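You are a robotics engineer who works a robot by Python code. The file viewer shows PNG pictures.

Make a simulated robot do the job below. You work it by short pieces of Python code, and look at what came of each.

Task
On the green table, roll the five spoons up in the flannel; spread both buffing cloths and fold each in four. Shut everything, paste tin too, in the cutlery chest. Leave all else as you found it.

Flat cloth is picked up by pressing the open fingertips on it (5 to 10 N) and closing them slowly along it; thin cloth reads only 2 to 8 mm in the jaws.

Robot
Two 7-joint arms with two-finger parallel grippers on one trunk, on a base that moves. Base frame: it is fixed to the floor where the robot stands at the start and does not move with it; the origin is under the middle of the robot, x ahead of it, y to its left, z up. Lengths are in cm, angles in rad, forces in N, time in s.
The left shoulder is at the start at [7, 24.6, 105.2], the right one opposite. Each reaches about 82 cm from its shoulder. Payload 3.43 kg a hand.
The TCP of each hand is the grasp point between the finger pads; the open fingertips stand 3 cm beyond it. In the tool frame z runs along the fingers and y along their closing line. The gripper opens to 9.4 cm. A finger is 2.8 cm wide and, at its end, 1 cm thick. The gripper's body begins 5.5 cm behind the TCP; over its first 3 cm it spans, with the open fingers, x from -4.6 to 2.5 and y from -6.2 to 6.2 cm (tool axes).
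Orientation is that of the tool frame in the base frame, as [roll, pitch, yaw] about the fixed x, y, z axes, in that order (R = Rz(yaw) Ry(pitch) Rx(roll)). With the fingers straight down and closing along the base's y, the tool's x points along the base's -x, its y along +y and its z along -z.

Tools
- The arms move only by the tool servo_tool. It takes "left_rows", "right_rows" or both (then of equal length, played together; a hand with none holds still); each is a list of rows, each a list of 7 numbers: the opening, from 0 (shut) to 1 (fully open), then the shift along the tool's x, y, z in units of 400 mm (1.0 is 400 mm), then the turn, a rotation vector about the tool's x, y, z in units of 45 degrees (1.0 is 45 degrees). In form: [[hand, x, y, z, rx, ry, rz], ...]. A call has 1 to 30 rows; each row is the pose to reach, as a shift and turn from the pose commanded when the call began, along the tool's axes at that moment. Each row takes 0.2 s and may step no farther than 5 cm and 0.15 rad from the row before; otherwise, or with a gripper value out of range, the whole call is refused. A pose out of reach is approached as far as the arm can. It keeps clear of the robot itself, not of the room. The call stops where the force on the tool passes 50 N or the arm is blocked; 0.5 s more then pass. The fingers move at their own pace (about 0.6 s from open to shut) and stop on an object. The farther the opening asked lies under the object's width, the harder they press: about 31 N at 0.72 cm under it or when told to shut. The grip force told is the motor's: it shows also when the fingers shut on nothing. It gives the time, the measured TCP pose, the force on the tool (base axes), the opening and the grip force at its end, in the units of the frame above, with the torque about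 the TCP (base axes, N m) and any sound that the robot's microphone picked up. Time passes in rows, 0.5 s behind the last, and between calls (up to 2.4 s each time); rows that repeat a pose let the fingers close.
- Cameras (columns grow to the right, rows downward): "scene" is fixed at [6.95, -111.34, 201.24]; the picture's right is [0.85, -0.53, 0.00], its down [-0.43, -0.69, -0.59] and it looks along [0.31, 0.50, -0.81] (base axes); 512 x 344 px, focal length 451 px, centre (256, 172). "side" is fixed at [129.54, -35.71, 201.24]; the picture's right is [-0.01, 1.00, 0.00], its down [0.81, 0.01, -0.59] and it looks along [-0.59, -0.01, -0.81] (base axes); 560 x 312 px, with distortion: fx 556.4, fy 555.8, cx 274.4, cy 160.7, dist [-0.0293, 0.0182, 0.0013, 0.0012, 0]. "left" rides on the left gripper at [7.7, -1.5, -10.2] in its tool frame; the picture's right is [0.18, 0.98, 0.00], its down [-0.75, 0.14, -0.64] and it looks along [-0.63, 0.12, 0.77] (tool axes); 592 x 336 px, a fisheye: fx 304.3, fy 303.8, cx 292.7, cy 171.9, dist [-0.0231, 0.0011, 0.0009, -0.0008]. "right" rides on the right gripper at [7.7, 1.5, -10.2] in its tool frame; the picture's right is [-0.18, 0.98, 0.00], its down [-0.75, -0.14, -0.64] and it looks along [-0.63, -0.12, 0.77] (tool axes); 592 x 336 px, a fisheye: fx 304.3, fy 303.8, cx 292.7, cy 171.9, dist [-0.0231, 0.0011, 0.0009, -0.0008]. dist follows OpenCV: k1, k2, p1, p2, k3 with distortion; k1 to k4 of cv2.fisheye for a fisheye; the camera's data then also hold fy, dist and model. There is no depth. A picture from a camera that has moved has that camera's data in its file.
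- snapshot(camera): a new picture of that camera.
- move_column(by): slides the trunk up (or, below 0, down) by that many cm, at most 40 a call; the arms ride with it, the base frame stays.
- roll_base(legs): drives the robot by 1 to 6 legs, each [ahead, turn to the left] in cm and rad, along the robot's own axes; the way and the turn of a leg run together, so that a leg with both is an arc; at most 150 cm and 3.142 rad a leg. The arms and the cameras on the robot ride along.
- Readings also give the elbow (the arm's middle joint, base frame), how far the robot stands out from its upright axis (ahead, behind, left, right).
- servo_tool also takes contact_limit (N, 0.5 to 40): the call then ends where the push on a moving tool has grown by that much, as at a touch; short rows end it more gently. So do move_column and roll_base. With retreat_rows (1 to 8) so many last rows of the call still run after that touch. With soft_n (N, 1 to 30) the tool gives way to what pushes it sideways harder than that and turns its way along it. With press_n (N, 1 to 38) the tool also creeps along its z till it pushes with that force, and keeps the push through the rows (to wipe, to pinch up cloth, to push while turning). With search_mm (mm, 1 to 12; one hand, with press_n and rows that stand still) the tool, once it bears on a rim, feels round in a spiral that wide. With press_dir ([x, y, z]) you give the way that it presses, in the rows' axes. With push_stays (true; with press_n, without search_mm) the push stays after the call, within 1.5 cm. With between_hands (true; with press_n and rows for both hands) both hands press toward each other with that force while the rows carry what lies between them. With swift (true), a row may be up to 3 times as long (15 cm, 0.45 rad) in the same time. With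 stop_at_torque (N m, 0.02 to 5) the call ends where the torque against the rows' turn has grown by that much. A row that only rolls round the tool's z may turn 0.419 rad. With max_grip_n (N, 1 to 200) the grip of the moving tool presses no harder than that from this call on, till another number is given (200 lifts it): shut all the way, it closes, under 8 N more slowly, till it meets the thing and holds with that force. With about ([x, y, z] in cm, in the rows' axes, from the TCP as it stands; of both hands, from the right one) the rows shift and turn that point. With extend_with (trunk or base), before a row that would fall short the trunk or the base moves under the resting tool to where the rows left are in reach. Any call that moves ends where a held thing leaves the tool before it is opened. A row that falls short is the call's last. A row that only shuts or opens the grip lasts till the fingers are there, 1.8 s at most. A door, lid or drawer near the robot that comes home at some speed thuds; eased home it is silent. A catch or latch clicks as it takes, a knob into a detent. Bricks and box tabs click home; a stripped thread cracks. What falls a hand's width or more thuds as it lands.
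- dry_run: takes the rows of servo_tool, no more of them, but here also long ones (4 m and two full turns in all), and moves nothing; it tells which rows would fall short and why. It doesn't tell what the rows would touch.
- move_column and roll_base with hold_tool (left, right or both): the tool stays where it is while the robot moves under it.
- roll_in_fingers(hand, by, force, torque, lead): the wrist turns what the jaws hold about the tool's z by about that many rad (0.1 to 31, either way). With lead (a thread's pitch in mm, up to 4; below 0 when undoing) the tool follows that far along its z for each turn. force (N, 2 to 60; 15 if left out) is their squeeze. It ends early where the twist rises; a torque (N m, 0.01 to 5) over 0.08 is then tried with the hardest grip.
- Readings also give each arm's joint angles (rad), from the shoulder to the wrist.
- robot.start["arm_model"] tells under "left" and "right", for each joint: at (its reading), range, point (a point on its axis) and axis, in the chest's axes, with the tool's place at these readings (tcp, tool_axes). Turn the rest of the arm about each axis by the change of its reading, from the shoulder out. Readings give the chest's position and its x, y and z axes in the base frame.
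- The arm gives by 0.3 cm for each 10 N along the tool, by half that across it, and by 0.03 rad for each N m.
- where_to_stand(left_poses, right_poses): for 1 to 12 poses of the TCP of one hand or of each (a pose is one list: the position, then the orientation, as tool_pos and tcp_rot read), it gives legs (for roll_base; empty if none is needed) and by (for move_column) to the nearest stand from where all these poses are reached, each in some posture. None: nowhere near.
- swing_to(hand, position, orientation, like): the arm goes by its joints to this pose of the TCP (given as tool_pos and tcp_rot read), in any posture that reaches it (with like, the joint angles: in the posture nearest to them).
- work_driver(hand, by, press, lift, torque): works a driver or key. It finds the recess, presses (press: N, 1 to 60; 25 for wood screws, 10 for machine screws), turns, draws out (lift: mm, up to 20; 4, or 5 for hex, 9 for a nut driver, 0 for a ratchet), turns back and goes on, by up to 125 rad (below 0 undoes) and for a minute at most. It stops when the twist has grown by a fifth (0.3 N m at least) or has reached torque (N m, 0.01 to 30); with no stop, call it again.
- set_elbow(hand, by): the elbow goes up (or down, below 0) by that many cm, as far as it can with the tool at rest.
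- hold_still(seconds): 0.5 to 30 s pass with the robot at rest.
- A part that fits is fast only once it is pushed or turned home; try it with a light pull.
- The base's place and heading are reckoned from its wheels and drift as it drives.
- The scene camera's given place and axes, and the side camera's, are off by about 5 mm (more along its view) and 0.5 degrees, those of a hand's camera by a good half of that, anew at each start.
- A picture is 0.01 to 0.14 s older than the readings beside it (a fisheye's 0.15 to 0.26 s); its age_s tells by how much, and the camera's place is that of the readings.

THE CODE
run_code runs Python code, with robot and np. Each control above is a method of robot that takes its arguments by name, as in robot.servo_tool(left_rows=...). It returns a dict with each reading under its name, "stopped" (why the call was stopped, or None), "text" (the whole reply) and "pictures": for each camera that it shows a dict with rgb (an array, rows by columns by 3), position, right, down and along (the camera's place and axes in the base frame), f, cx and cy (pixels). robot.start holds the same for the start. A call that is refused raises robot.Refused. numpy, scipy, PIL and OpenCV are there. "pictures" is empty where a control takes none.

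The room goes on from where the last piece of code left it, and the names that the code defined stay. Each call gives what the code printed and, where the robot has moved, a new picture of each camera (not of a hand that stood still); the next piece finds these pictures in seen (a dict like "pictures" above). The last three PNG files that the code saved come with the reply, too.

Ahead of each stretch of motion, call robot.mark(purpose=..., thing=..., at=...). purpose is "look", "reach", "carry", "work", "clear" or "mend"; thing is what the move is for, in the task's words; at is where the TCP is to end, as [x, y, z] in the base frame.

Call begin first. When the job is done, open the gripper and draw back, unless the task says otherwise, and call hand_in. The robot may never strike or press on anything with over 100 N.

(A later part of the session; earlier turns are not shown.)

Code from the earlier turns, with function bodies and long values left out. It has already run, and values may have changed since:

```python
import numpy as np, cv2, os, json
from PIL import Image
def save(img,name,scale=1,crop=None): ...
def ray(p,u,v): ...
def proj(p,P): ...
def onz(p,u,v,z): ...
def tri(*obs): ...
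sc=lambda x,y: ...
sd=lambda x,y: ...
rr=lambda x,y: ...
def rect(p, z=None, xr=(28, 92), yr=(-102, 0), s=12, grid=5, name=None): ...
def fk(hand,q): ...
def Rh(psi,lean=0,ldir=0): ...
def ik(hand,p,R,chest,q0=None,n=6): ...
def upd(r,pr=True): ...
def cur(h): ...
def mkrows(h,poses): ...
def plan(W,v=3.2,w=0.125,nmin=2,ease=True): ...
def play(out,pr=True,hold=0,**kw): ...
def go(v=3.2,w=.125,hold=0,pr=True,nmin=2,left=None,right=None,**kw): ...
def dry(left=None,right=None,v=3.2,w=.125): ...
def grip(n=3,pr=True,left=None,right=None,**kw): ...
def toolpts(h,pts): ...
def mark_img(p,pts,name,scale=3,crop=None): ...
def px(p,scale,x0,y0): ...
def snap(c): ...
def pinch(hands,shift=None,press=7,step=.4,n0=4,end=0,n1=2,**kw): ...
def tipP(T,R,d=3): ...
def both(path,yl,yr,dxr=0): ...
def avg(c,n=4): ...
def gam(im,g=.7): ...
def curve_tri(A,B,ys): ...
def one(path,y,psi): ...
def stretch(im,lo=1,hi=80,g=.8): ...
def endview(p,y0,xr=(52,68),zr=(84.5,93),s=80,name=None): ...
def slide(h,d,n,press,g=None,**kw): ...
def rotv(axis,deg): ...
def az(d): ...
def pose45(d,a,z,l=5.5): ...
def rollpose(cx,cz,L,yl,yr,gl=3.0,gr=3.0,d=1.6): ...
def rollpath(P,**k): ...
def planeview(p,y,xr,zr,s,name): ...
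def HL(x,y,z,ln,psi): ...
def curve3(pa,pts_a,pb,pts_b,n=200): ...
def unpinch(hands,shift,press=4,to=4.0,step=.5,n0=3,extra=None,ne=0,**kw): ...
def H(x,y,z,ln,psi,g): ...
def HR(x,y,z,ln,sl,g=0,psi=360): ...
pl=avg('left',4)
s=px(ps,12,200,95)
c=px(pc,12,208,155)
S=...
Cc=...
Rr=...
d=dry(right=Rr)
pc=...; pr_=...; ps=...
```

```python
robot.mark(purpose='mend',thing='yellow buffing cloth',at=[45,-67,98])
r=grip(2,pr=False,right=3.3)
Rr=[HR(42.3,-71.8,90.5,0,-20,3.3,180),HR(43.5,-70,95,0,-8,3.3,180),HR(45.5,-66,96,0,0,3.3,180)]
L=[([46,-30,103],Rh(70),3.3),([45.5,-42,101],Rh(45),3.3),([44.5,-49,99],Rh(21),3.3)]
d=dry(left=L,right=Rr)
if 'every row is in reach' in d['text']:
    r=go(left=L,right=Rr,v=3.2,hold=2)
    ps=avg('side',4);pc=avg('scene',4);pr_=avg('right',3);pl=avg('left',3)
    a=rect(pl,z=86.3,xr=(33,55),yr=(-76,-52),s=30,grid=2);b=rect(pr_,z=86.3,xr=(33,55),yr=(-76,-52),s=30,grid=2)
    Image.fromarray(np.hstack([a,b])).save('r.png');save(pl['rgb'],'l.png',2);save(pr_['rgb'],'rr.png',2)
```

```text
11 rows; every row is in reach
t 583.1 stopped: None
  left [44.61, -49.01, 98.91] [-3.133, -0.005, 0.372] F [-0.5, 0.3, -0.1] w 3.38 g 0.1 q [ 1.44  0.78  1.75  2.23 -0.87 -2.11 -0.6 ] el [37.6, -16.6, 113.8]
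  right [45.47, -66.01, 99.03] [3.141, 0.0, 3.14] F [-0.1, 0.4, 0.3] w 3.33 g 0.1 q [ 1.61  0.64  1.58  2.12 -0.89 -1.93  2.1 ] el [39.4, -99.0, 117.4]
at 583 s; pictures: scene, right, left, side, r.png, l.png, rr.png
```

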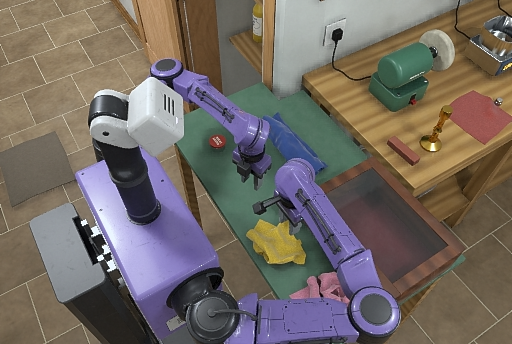

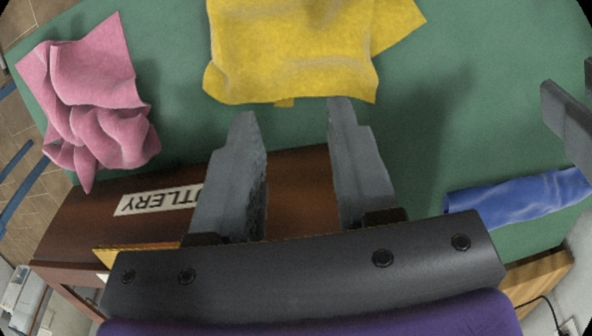

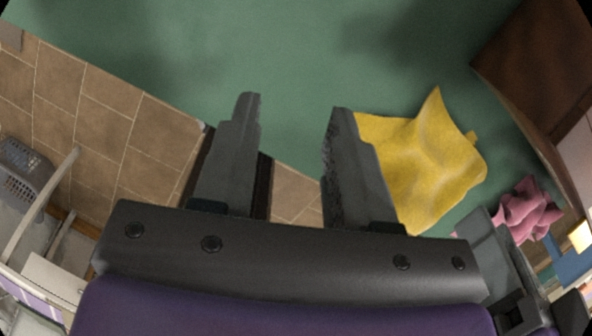

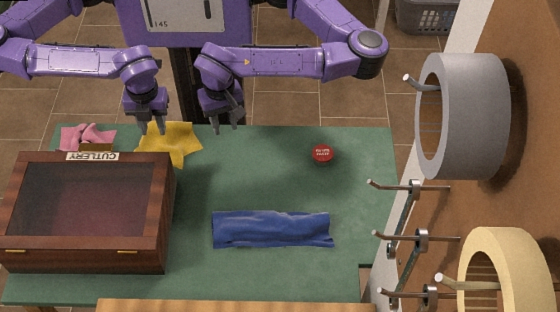

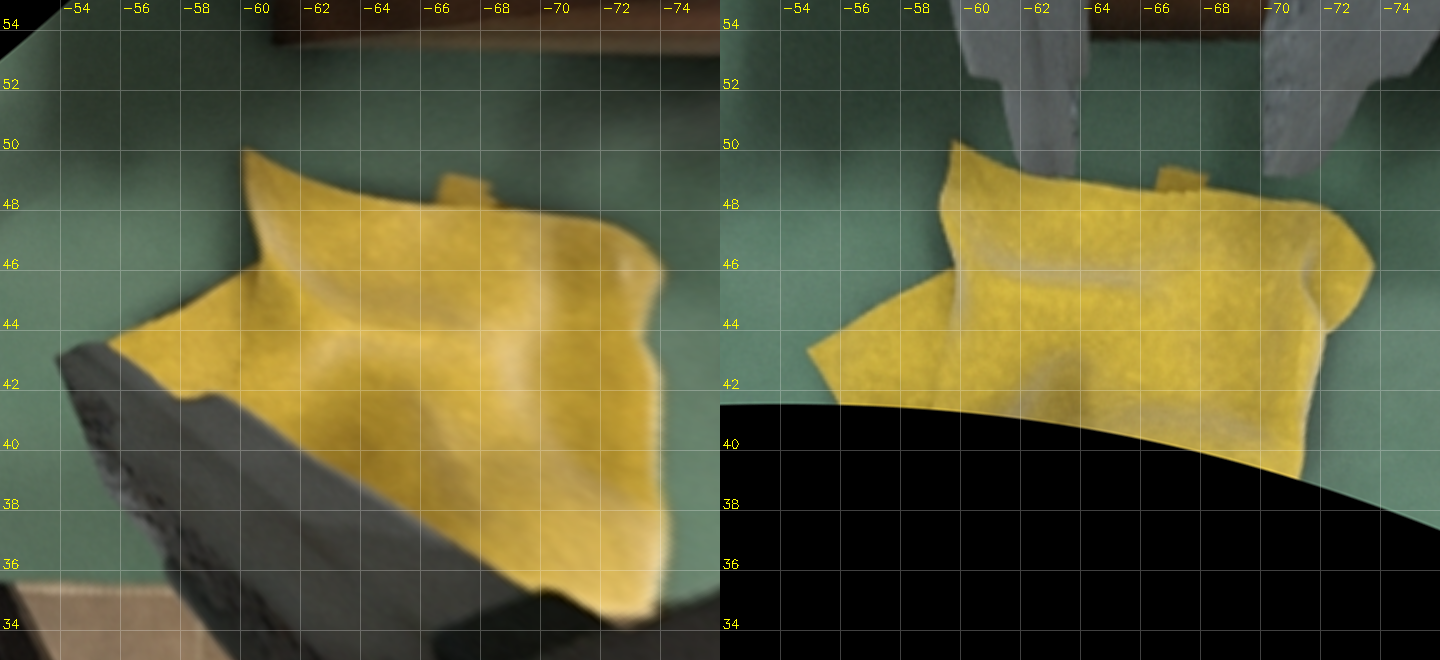

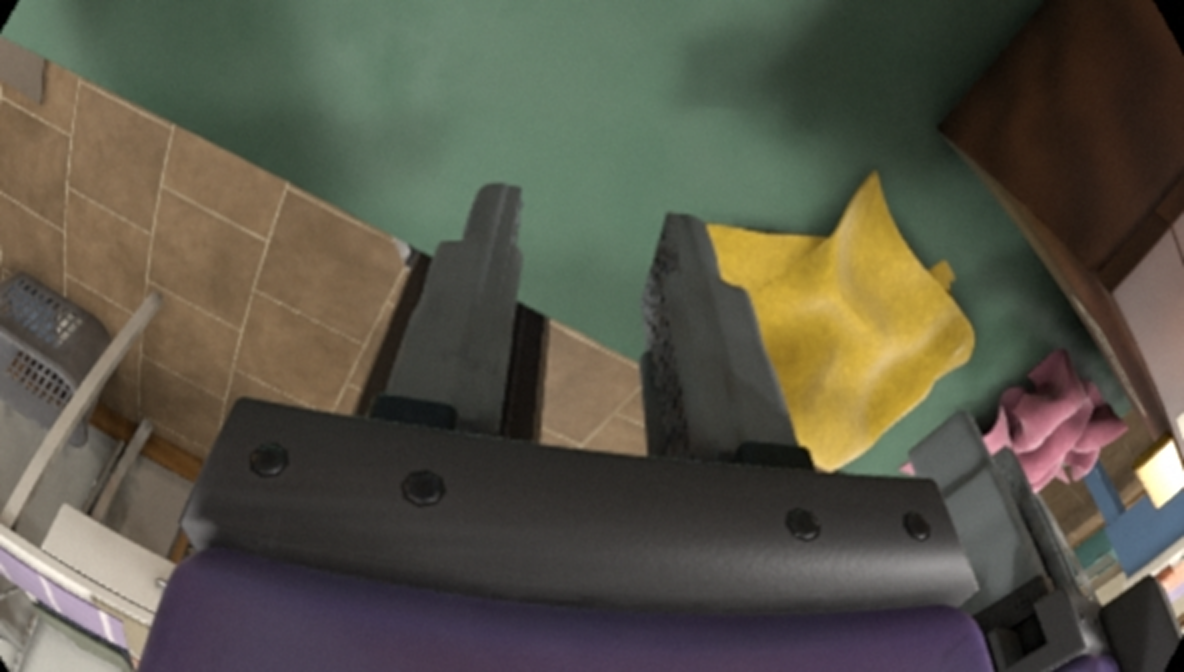

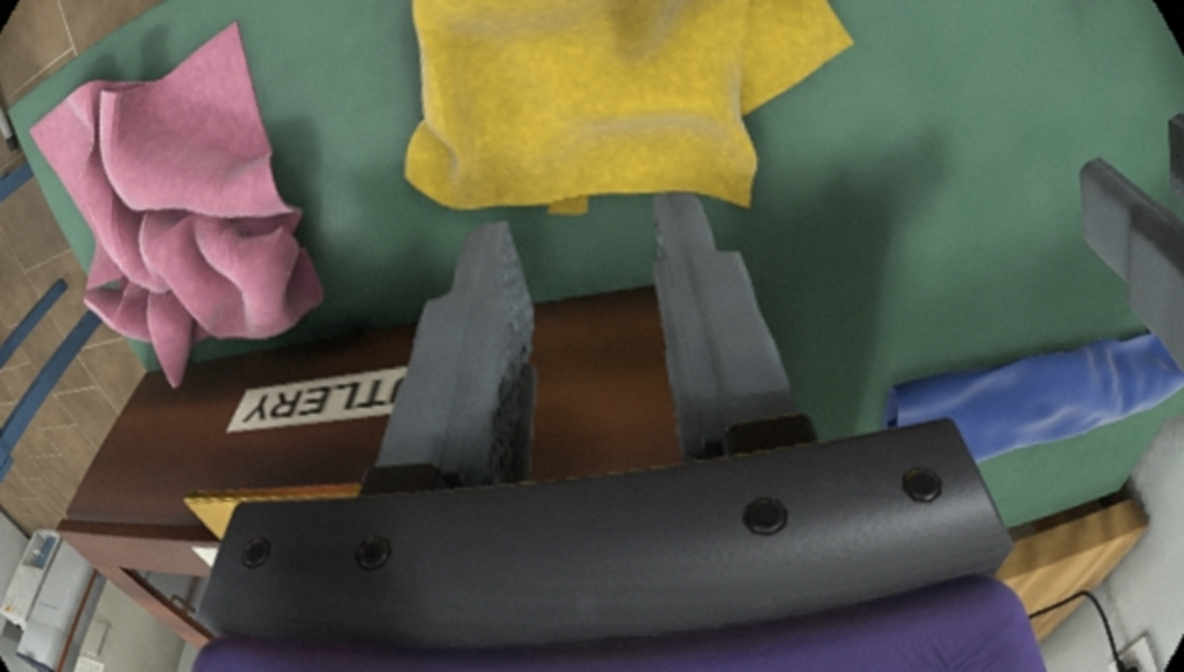

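```python
robot.mark(purpose='mend',thing='yellow buffing cloth',at=[47.9,-62.8,89.3])
Rr=[HR(47.2,-62.5,91,-2,0,4.2,180),HR(48.0,-60.8,87.1,-2,0,4.2,180)]
L=[([44.3,-46,99],Rh(25),3.3),([44,-44,99],Rh(29),3.3)]
d=dry(left=L,right=Rr)
if 'every row is in reach' in d['text']:
    r=go(left=L,right=Rr,v=2.4,pr=False)
    r=pinch(['right'],shift={'right':[0,-1.8,0]},press=4,n0=3,step=.5)
    pr_=avg('right',3);save(pr_['rgb'],'rr.png',3,(120,0,480,240))
```

```text
5 rows; every row is in reach
t 587.6 stopped: None
  left [43.97, -43.98, 98.97] [3.136, 0.003, 0.504] F [-0.3, -0.1, 0.2] w 3.38 g 0.1 q [ 1.4   0.99  1.8   2.32 -0.87 -2.09 -0.6 ] el [33.3, -12.3, 113.8]
  right [47.93, -62.57, 89.38] [-3.14, 0.037, -3.142] F [-0.1, 1.6, 3.3] w 0.23 g 13.4 q [ 1.42  0.49  1.49  1.96 -1.24 -1.78  2.03] el [40.9, -95.4, 111.91]
at 588 s; pictures: scene, right, left, side, rr.png
```

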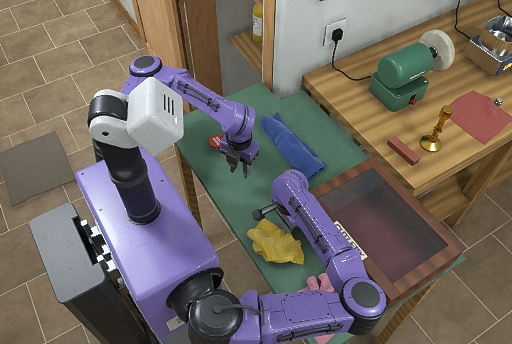

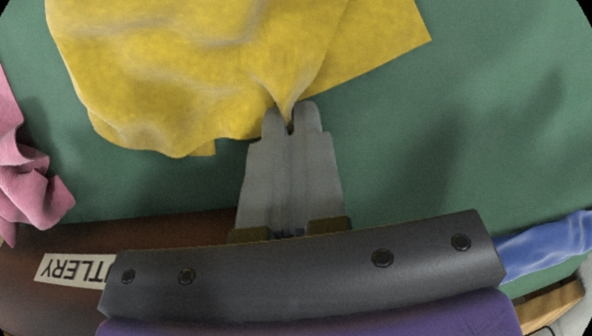

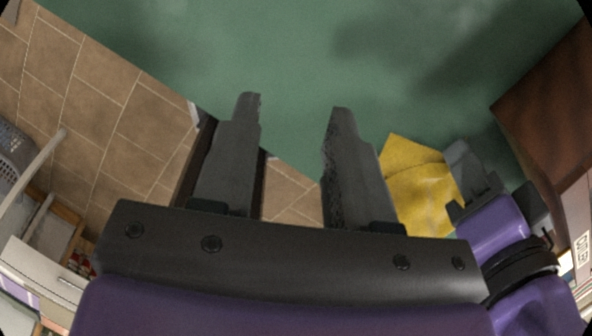

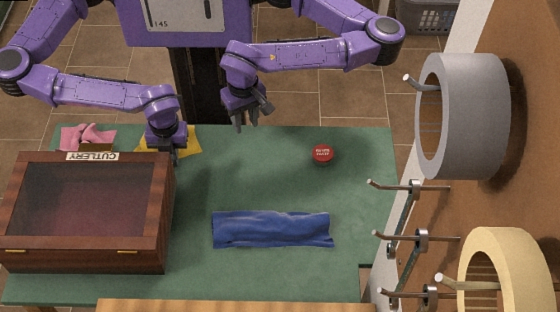

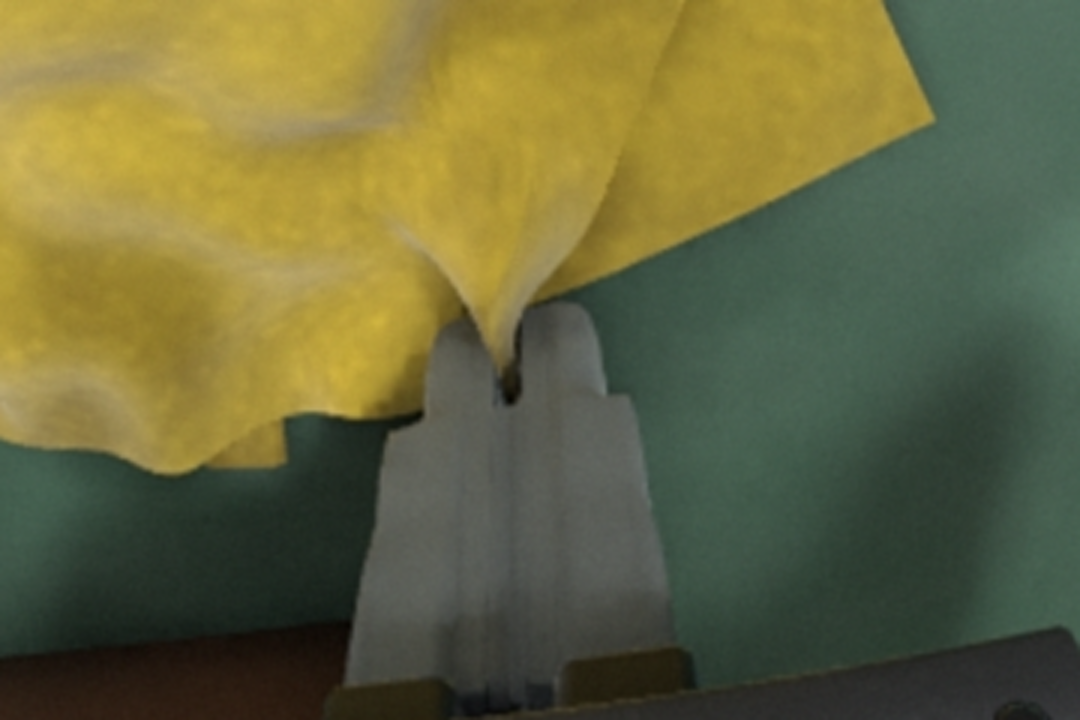

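```python
robot.mark(purpose='mend',thing='yellow buffing cloth',at=[43.5,-57.4,89.5])
Rr=[HR(47.5,-64,89,-2,-10,0,180),HR(45.8,-68,91,0,-28,0,180),HR(45.8,-68,91,0,-28,0,180)]
L=[([44,-46,98.5],Rh(29),3.3),([43.6,-53.5,95],Rh(29),3.3),([43.5,-57.2,91.3],Rh(29),3.3)]
d=dry(left=L,right=Rr)
if 'every row is in reach' in d['text']:
    r=go(left=L,right=Rr,v=2.8,hold=1)
    pl=avg('left',3);a=rect(pl,z=86.25,xr=(36,50),yr=(-65,-51),s=50,grid=1,name='r.png');save(pl['rgb'],'l.png',2)
```

```text
8 rows; every row is in reach
t 589.9 stopped: None
  left [43.51, -57.2, 91.31] [3.142, -0.004, 0.504] F [-0.6, 0.9, 0.2] w 3.38 g 0.1 q [ 1.3   0.5   1.63  2.08 -1.16 -1.99 -0.4 ] el [40.9, -23.8, 109.2]
  right [45.77, -69.44, 93.45] [2.651, 0.002, 3.136] F [0.5, 1.5, -0.4] w 0.23 g 12.5 q [ 1.19  1.06  1.77  2.26 -1.23 -1.33  1.5 ] el [29.9, -108.0, 110.6]
at 590 s; pictures: scene, right, left, side, r.png, l.png
```

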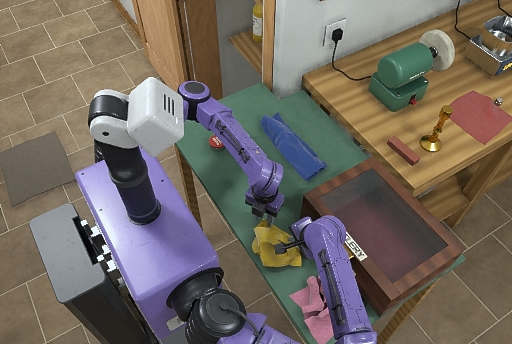

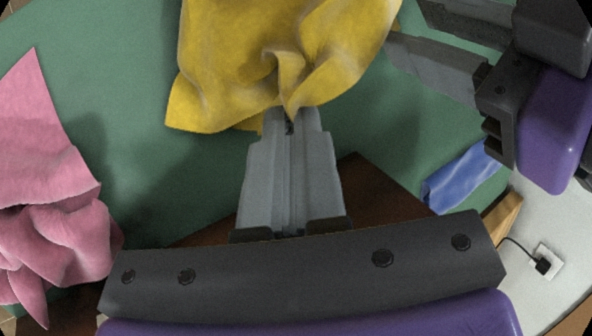

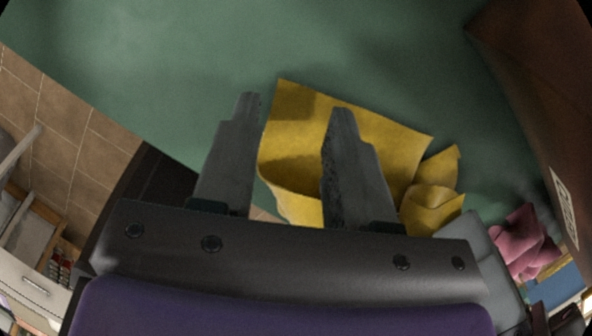

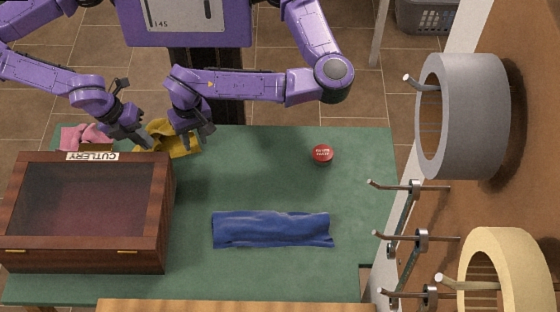

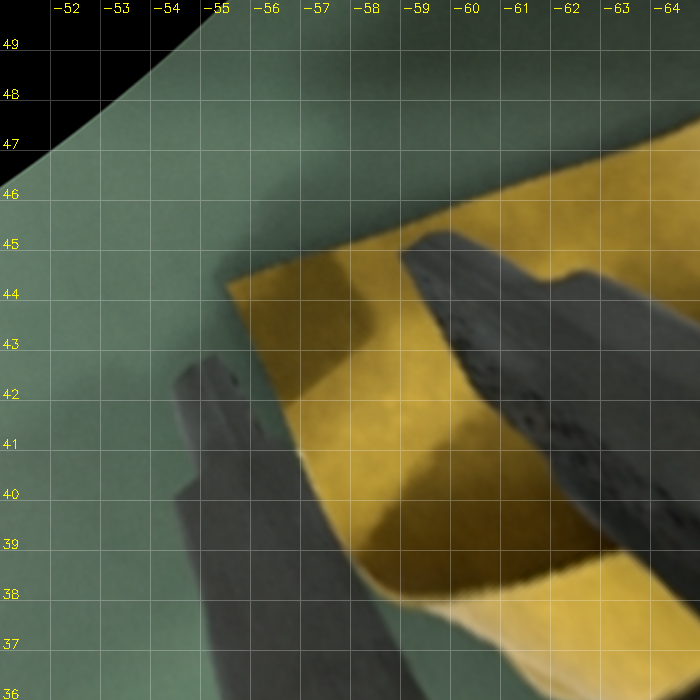

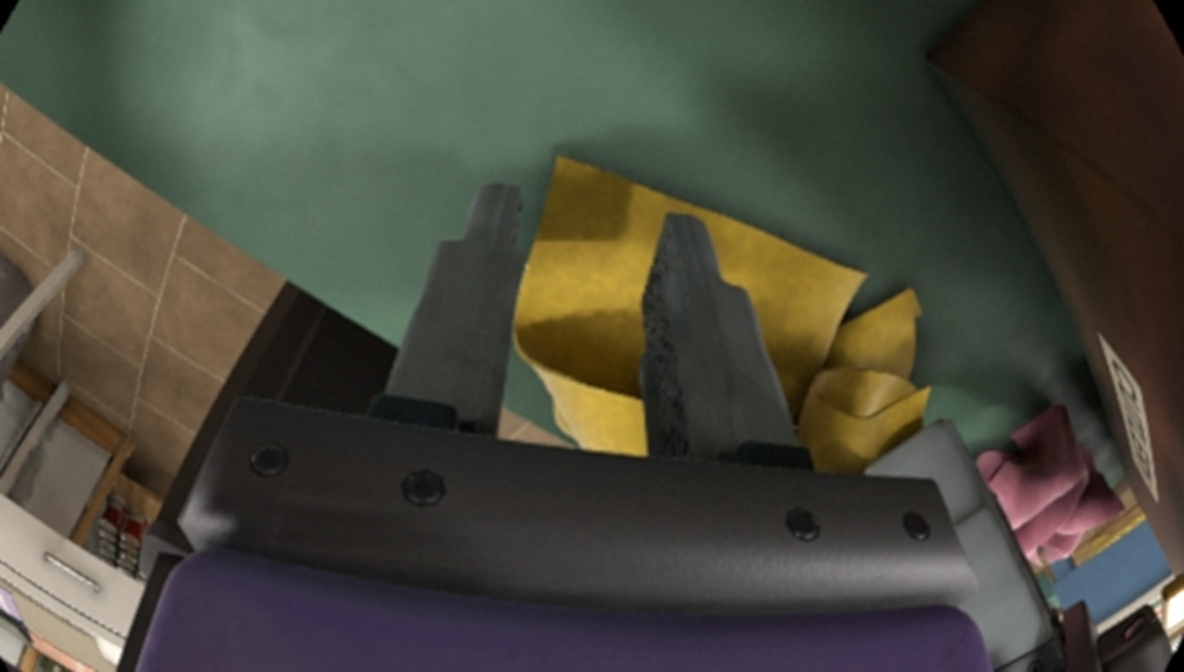

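```python
r=go(left=[([44.25,-57.75,89.75],Rh(24),3.3)],v=1.2,pr=False)
r=pinch(['left'],shift={'left':[0.45,-1.05,0]},press=7,n0=3)
pl=avg('left',3);save(pl['rgb'],'l.png',3,(140,0,500,240))
```

```text
t 593.9 stopped: None
  left [44.69, -58.8, 89.24] [3.138, 0.005, 0.424] F [-1.9, 1.9, 7.6] w 0.23 g 15.4 q [ 1.24  0.44  1.63  1.99 -1.22 -1.97 -0.53] el [41.1, -25.4, 107.5]
  right [45.76, -69.45, 93.49] [2.651, 0.003, 3.136] F [0.6, 1.3, -0.5] w 0.23 g 13.4 q [ 1.19  1.06  1.77  2.26 -1.22 -1.33  1.5 ] el [29.9, -108.0, 110.6]
at 594 s; pictures: scene, left, side, l.png
```

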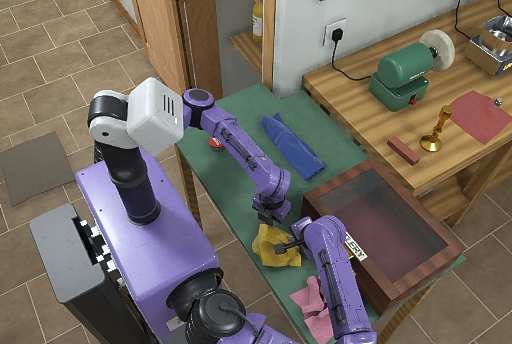

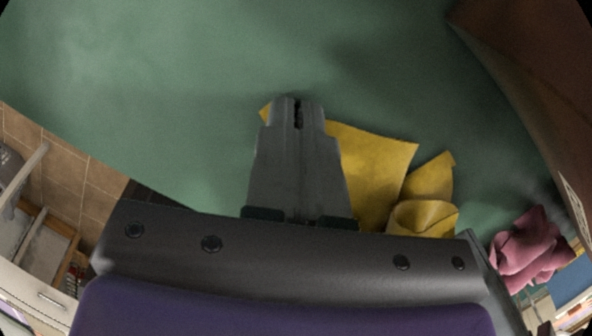

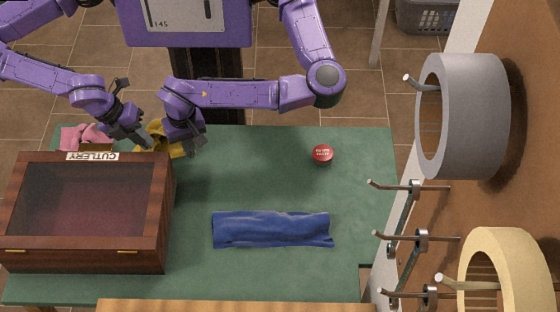

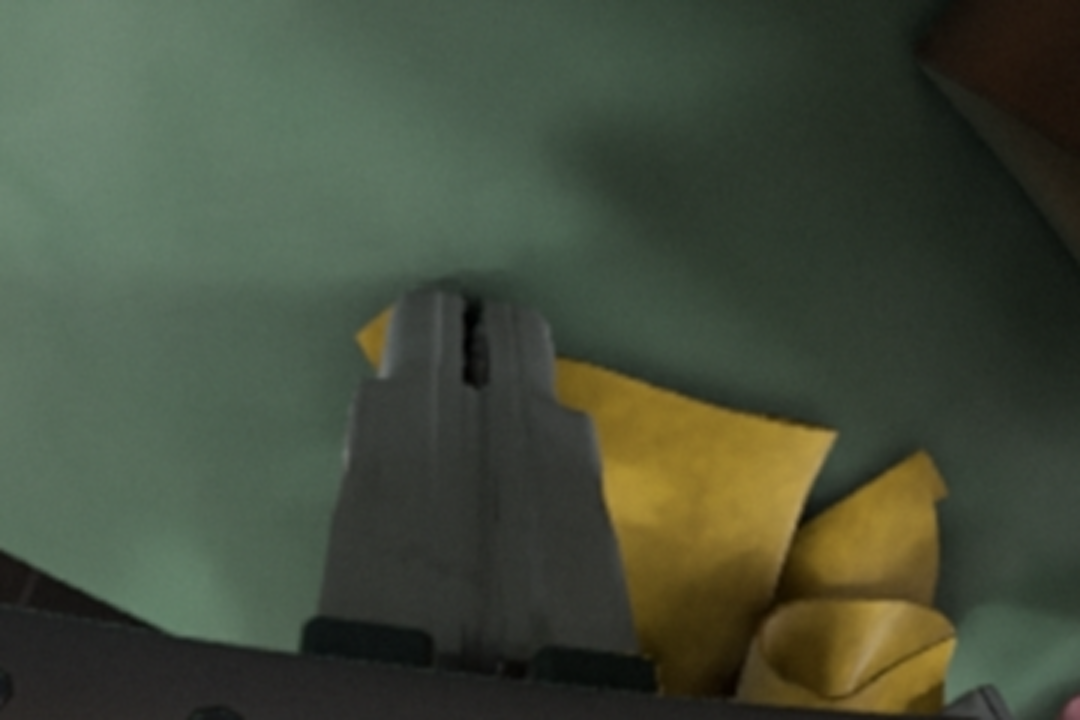

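```python
am=robot.start['arm_model']['right']
print({k:(v if k not in('joints',) else None) for k,v in am.items()} if isinstance(am,dict) else am)
for j in (am['joints'] if isinstance(am,dict) and 'joints' in am else []): print(j['range'])
L=[HR(45,-56,92,-3,0,0,40),HR(46.5,-47,101,-16,0,0,68),HR(52,-36,110,-30,0,0,90)]
Rr=[HR(45.6,-68,95,-3,-18,0,175),HR(46.5,-64,102,-16,-6,0,165),HR(52,-55,110,-32,0,0,155)]
d=dry(left=L,right=Rr)
```

```text
{'at': [1.2877, 1.86209, 2.43439, 2.10365, 0.00419, -2.72935, 1.54427], 'range': [[-1.15192, 2.96706], [-0.40143, 2.56563], [-2.56563, 2.56563], [0.03491, 2.51327], [-2.86234, 2.86234], [-2.86234, 2.86234], [-3.00197, 3.00197]], 'point': [[6.99, -17.69, 0.01], [6.99, -24.61, 0.01], [4.59, -32.93, 0.71], [1.41, -52.89, 3.99], [10.89, -52.13, 9.72], [29.94, -44.72, 19.69], [29.95, -44.72, 14.19]], 'axis': [[0.0, -1.0, 0.0002], [-0.2792, -0.0002, -0.9602], [-0.2757, -0.9579, 0.0804], [-0.5178, 0.2184, 0.8272], [0.8377, 0.326, 0.4383], [0.8667, -0.0227, -0.4984], [0.0021, -0.001, -1.0]], 'slides': [False, False, False, False, False, False, False], 'tcp': [29.98, -44.74, 0.69], 'tool_axes': [[-1.0, -0.0009, -0.0021], [-0.0009, 1.0, -0.001], [0.0021, -0.001, -1.0]]}
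13 rows; every row is in reach
at 594 s; pictures: scene, side
```

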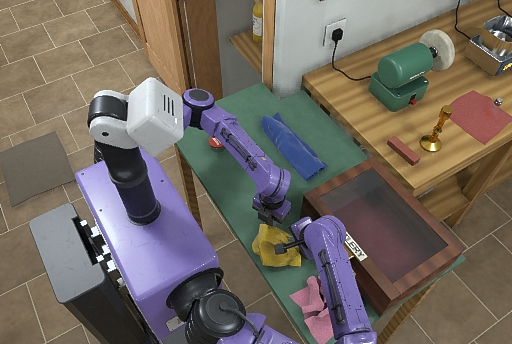

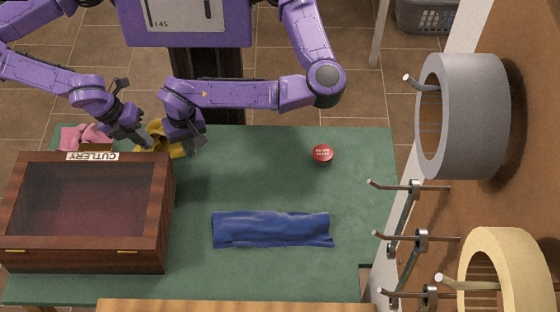

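```python
robot.mark(purpose='mend',thing='yellow buffing cloth',at=[50.5,-36,112.6])
r=go(left=L,right=Rr,v=3.0,hold=2)
ps=avg('side',3);pc=avg('scene',3);pl=avg('left',3); pr_=avg('right',3)
save(ps['rgb'],'side.png',4,(150,20,380,220));save(pc['rgb'],'scene.png',4,(160,70,360,260))
Image.fromarray(np.vstack([cv2.resize(q['rgb'][:260],None,fx=2,fy=2) for q in(pl,pr_)])).save('r.png')
```

```text
t 597.3 stopped: None
  left [50.6, -36.08, 112.42] [2.62, -0.005, 1.571] F [-0.5, 0.6, -1.7] w 0.21 g 15.9 q [ 1.74  1.28  1.86  2.38 -1.03 -1.98  0.16] el [25.9, -7.9, 118.9]
  right [50.45, -54.94, 112.5] [2.887, 0.497, 2.644] F [0.7, 1.4, 0.4] w 0.23 g 13.0 q [ 1.98  0.25  1.6   1.92 -1.06 -1.96  2.73] el [40.7, -88.5, 127.9]
at 598 s; pictures: scene, right, left, side, side.png, scene.png, r.png
```

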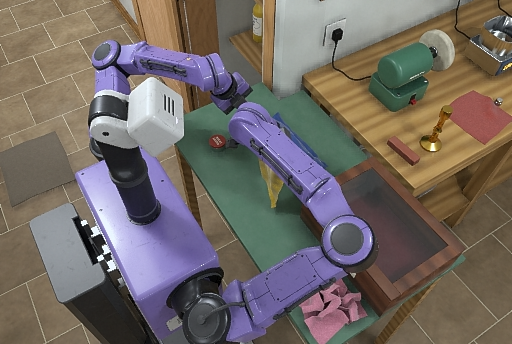

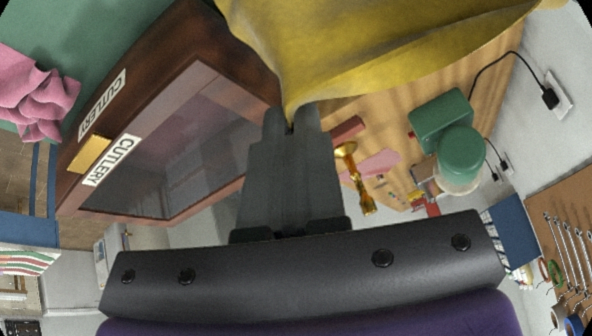

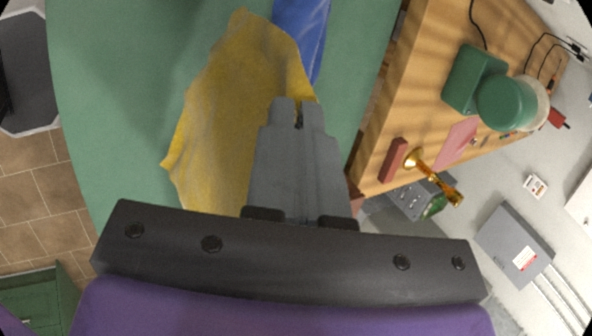

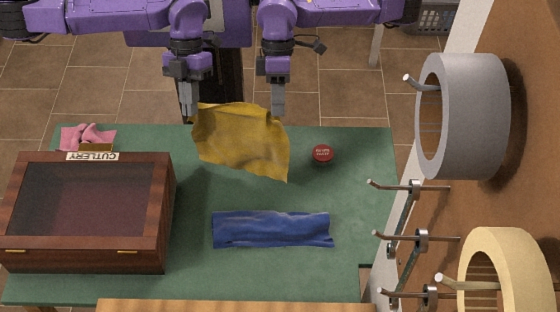

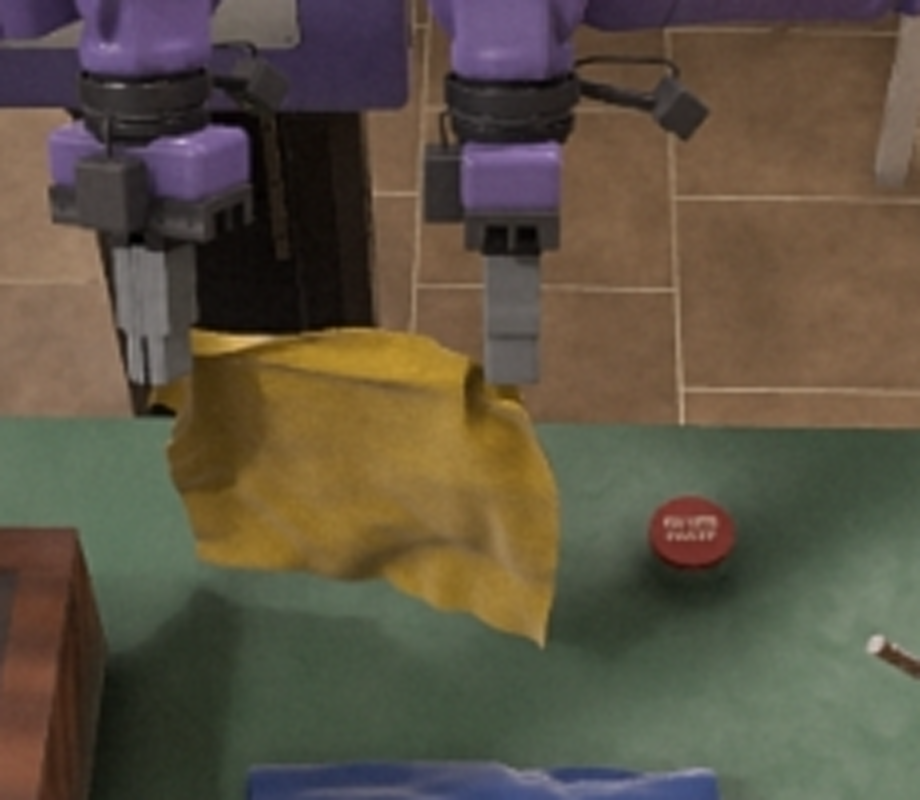

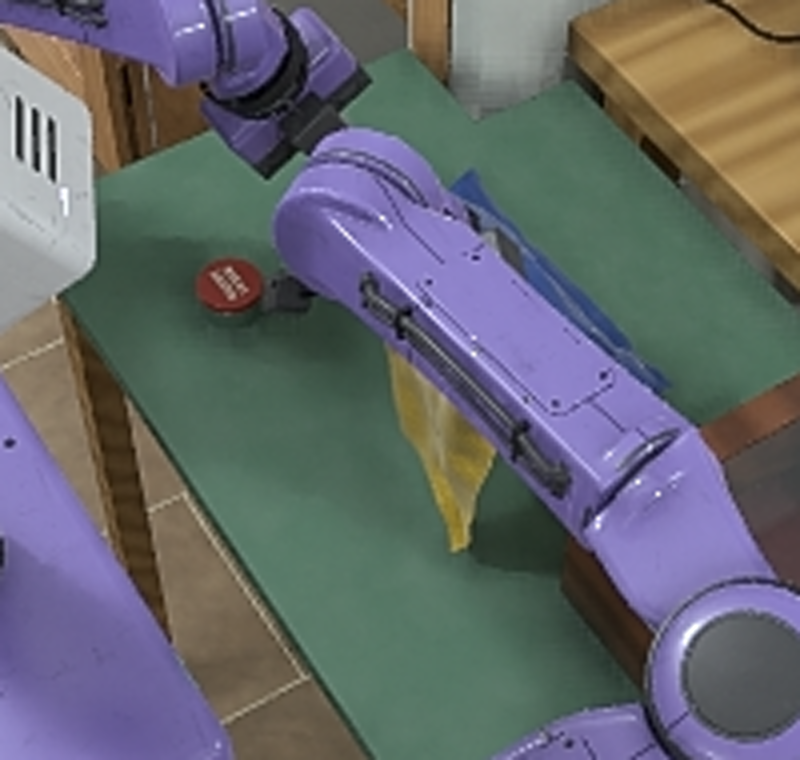

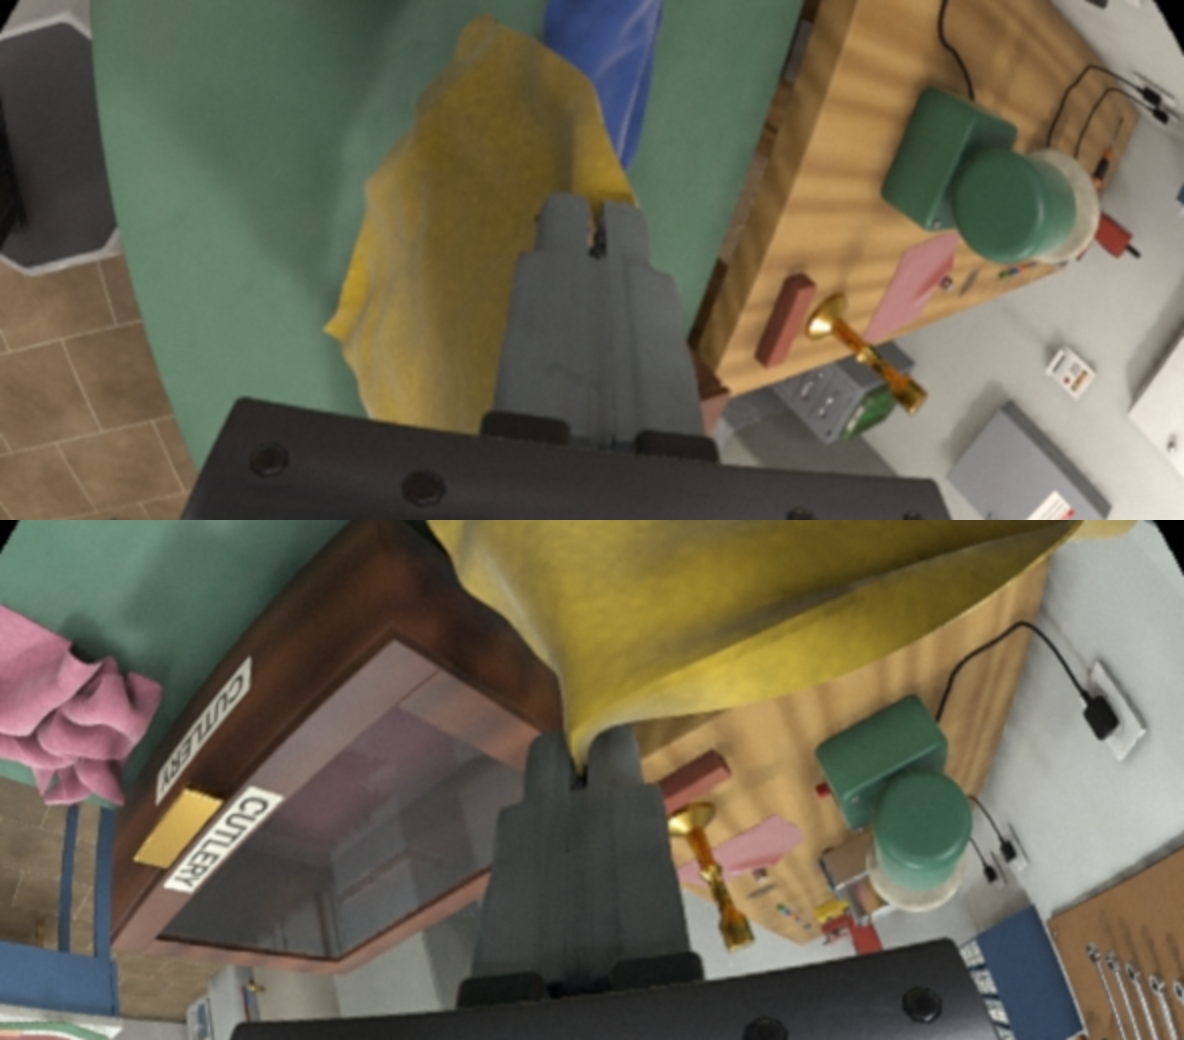

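```python
robot.mark(purpose='work',thing='yellow buffing cloth',at=[41,-31.8,90])
P=[(62,-34,111,-40),(69,-33,109,-44),(65,-32.5,102,-34),(56,-32,94.3,-20),(47.5,-31.8,89.2,-8),(41,-31.8,87,0)]
L=[HR(x,y,z,ln,0,0,90) for x,y,z,ln in P]
Rr=[HR(x,y-19.8,z,ln,0,0,ps_) for (x,y,z,ln),ps_ in zip(P,[155,155,155,155,155,155])]
d=dry(left=L,right=Rr)
if 'every row is in reach' in d['text']:
    r=go(left=L,right=Rr,v=2.8,hold=2)
    ps=avg('side',3);pc=avg('scene',3);pl=avg('left',3); pr_=avg('right',3)
    rect(ps,z=86.3,xr=(32,74),yr=(-64,-20),s=20,grid=2,name='r.png');save(pr_['rgb'],'rr.png',2)
```

```text
18 rows; every row is in reach
t 602.4 stopped: None
  left [41.04, -31.93, 90.0] [-3.14, 0.003, 1.564] F [-0.3, -3.5, 0.0] w 0.23 g 15.4 q [ 1.29  1.49  1.58  2.44 -1.27 -1.7  -0.08] el [20.2, -6.2, 114.7]
  right [41.06, -51.55, 89.94] [3.138, 0.003, 2.705] F [0.9, 3.9, -0.4] w 0.23 g 13.1 q [ 1.5   0.12  1.42  1.85 -1.16 -1.73  2.7 ] el [43.4, -84.7, 113.7]
at 602 s; pictures: scene, right, left, side, r.png, rr.png
```

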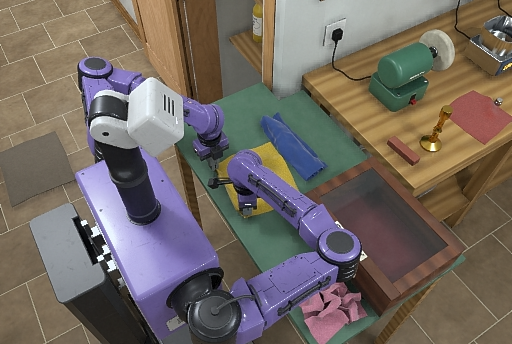

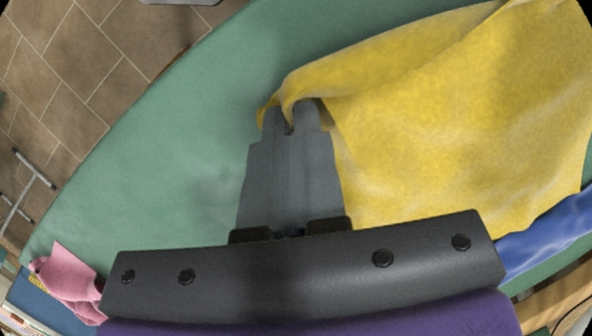

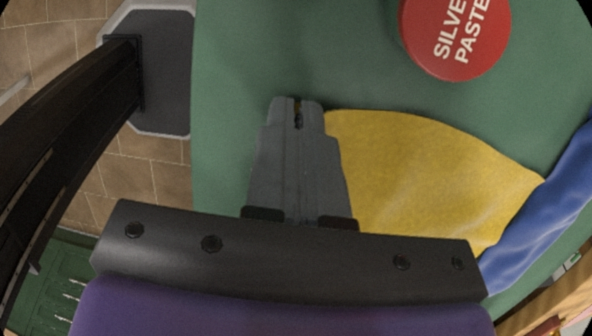

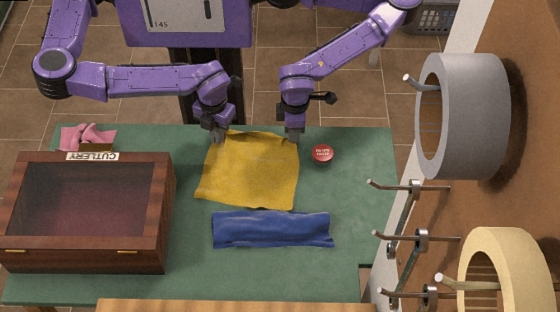

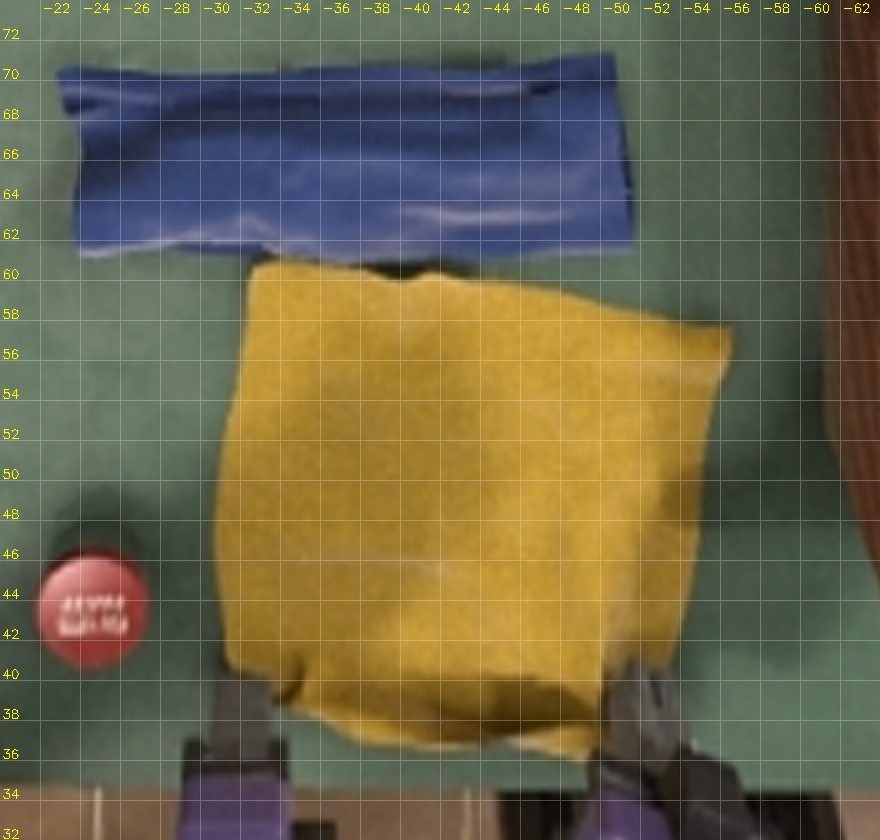

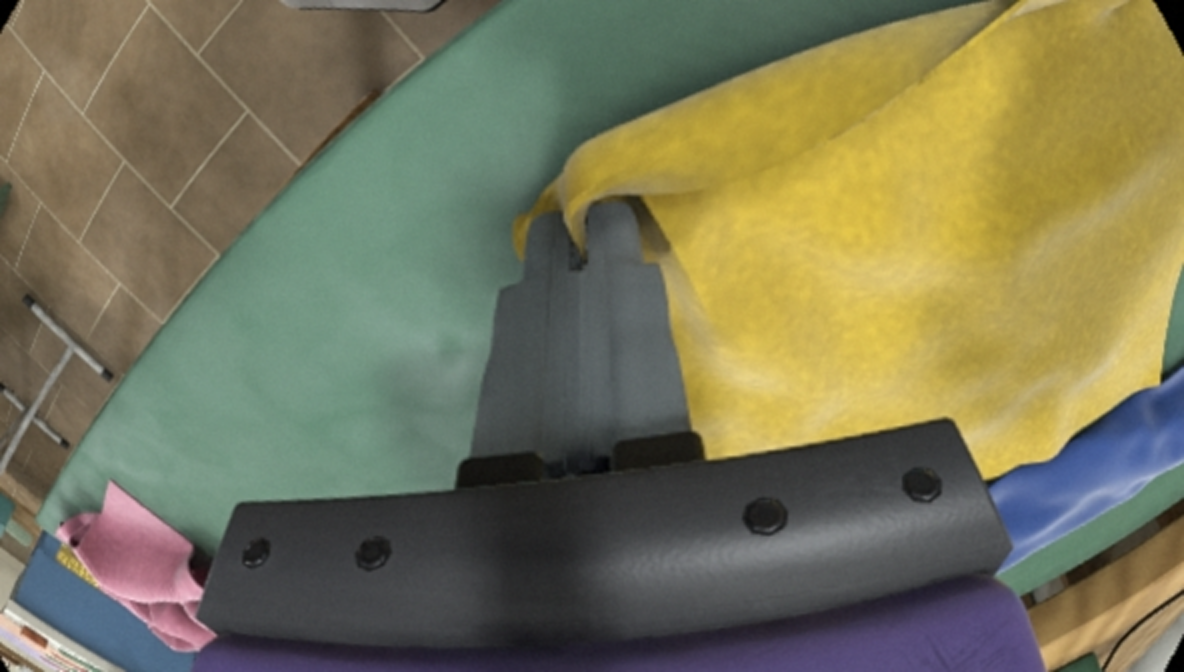

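```python
robot.mark(purpose='work',thing='yellow buffing cloth',at=[58.6,-32.8,90.3])
PL=[(42,-32,90.2,2),(45,-32.2,93.6,7),(49.3,-32.4,94.6,13),(54,-32.6,92,21),(57.2,-32.8,87.8,26)]
PR=[(41.5,-51.4,90.2,1),(44,-51.5,93.8,3),(47.8,-51.7,94.8,6),(52.3,-51.8,92.2,9),(55.2,-52,87.8,10)]
L=[HR(x,y,z,ln,0,0,90) for x,y,z,ln in PL];Rr=[HR(x,y,z,ln,0,0,150) for x,y,z,ln in PR]
d=dry(left=L,right=Rr)
if 'every row is in reach' in d['text']:
    r=go(left=L,right=Rr,v=2.4,hold=2)
    ps=avg('side',3);pc=avg('scene',3);pl=avg('left',3); pr_=avg('right',3)
    rect(ps,z=86.5,xr=(40,66),yr=(-60,-26),s=26,grid=2,name='s.png')
    save(pl['rgb'],'l.png',2);save(pr_['rgb'],'rr.png',2)
```

```text
10 rows; every row is in reach
t 605.3 stopped: None
  left [58.45, -32.71, 90.49] [-2.69, 0.003, 1.574] F [-1.3, -3.7, 1.2] w 0.21 g 15.3 q [ 1.37  0.78  1.62  1.34 -0.59 -2.3  -0.13] el [37.4, -16.8, 112.0]
  right [55.7, -52.05, 90.9] [-3.053, -0.153, 2.609] F [0.5, 3.7, -0.2] w 0.23 g 13.2 q [ 1.45  0.01  1.53  1.18 -0.9  -1.89  2.29] el [43.2, -81.5, 112.7]
at 605 s; pictures: scene, right, left, side, s.png, l.png, rr.png
```

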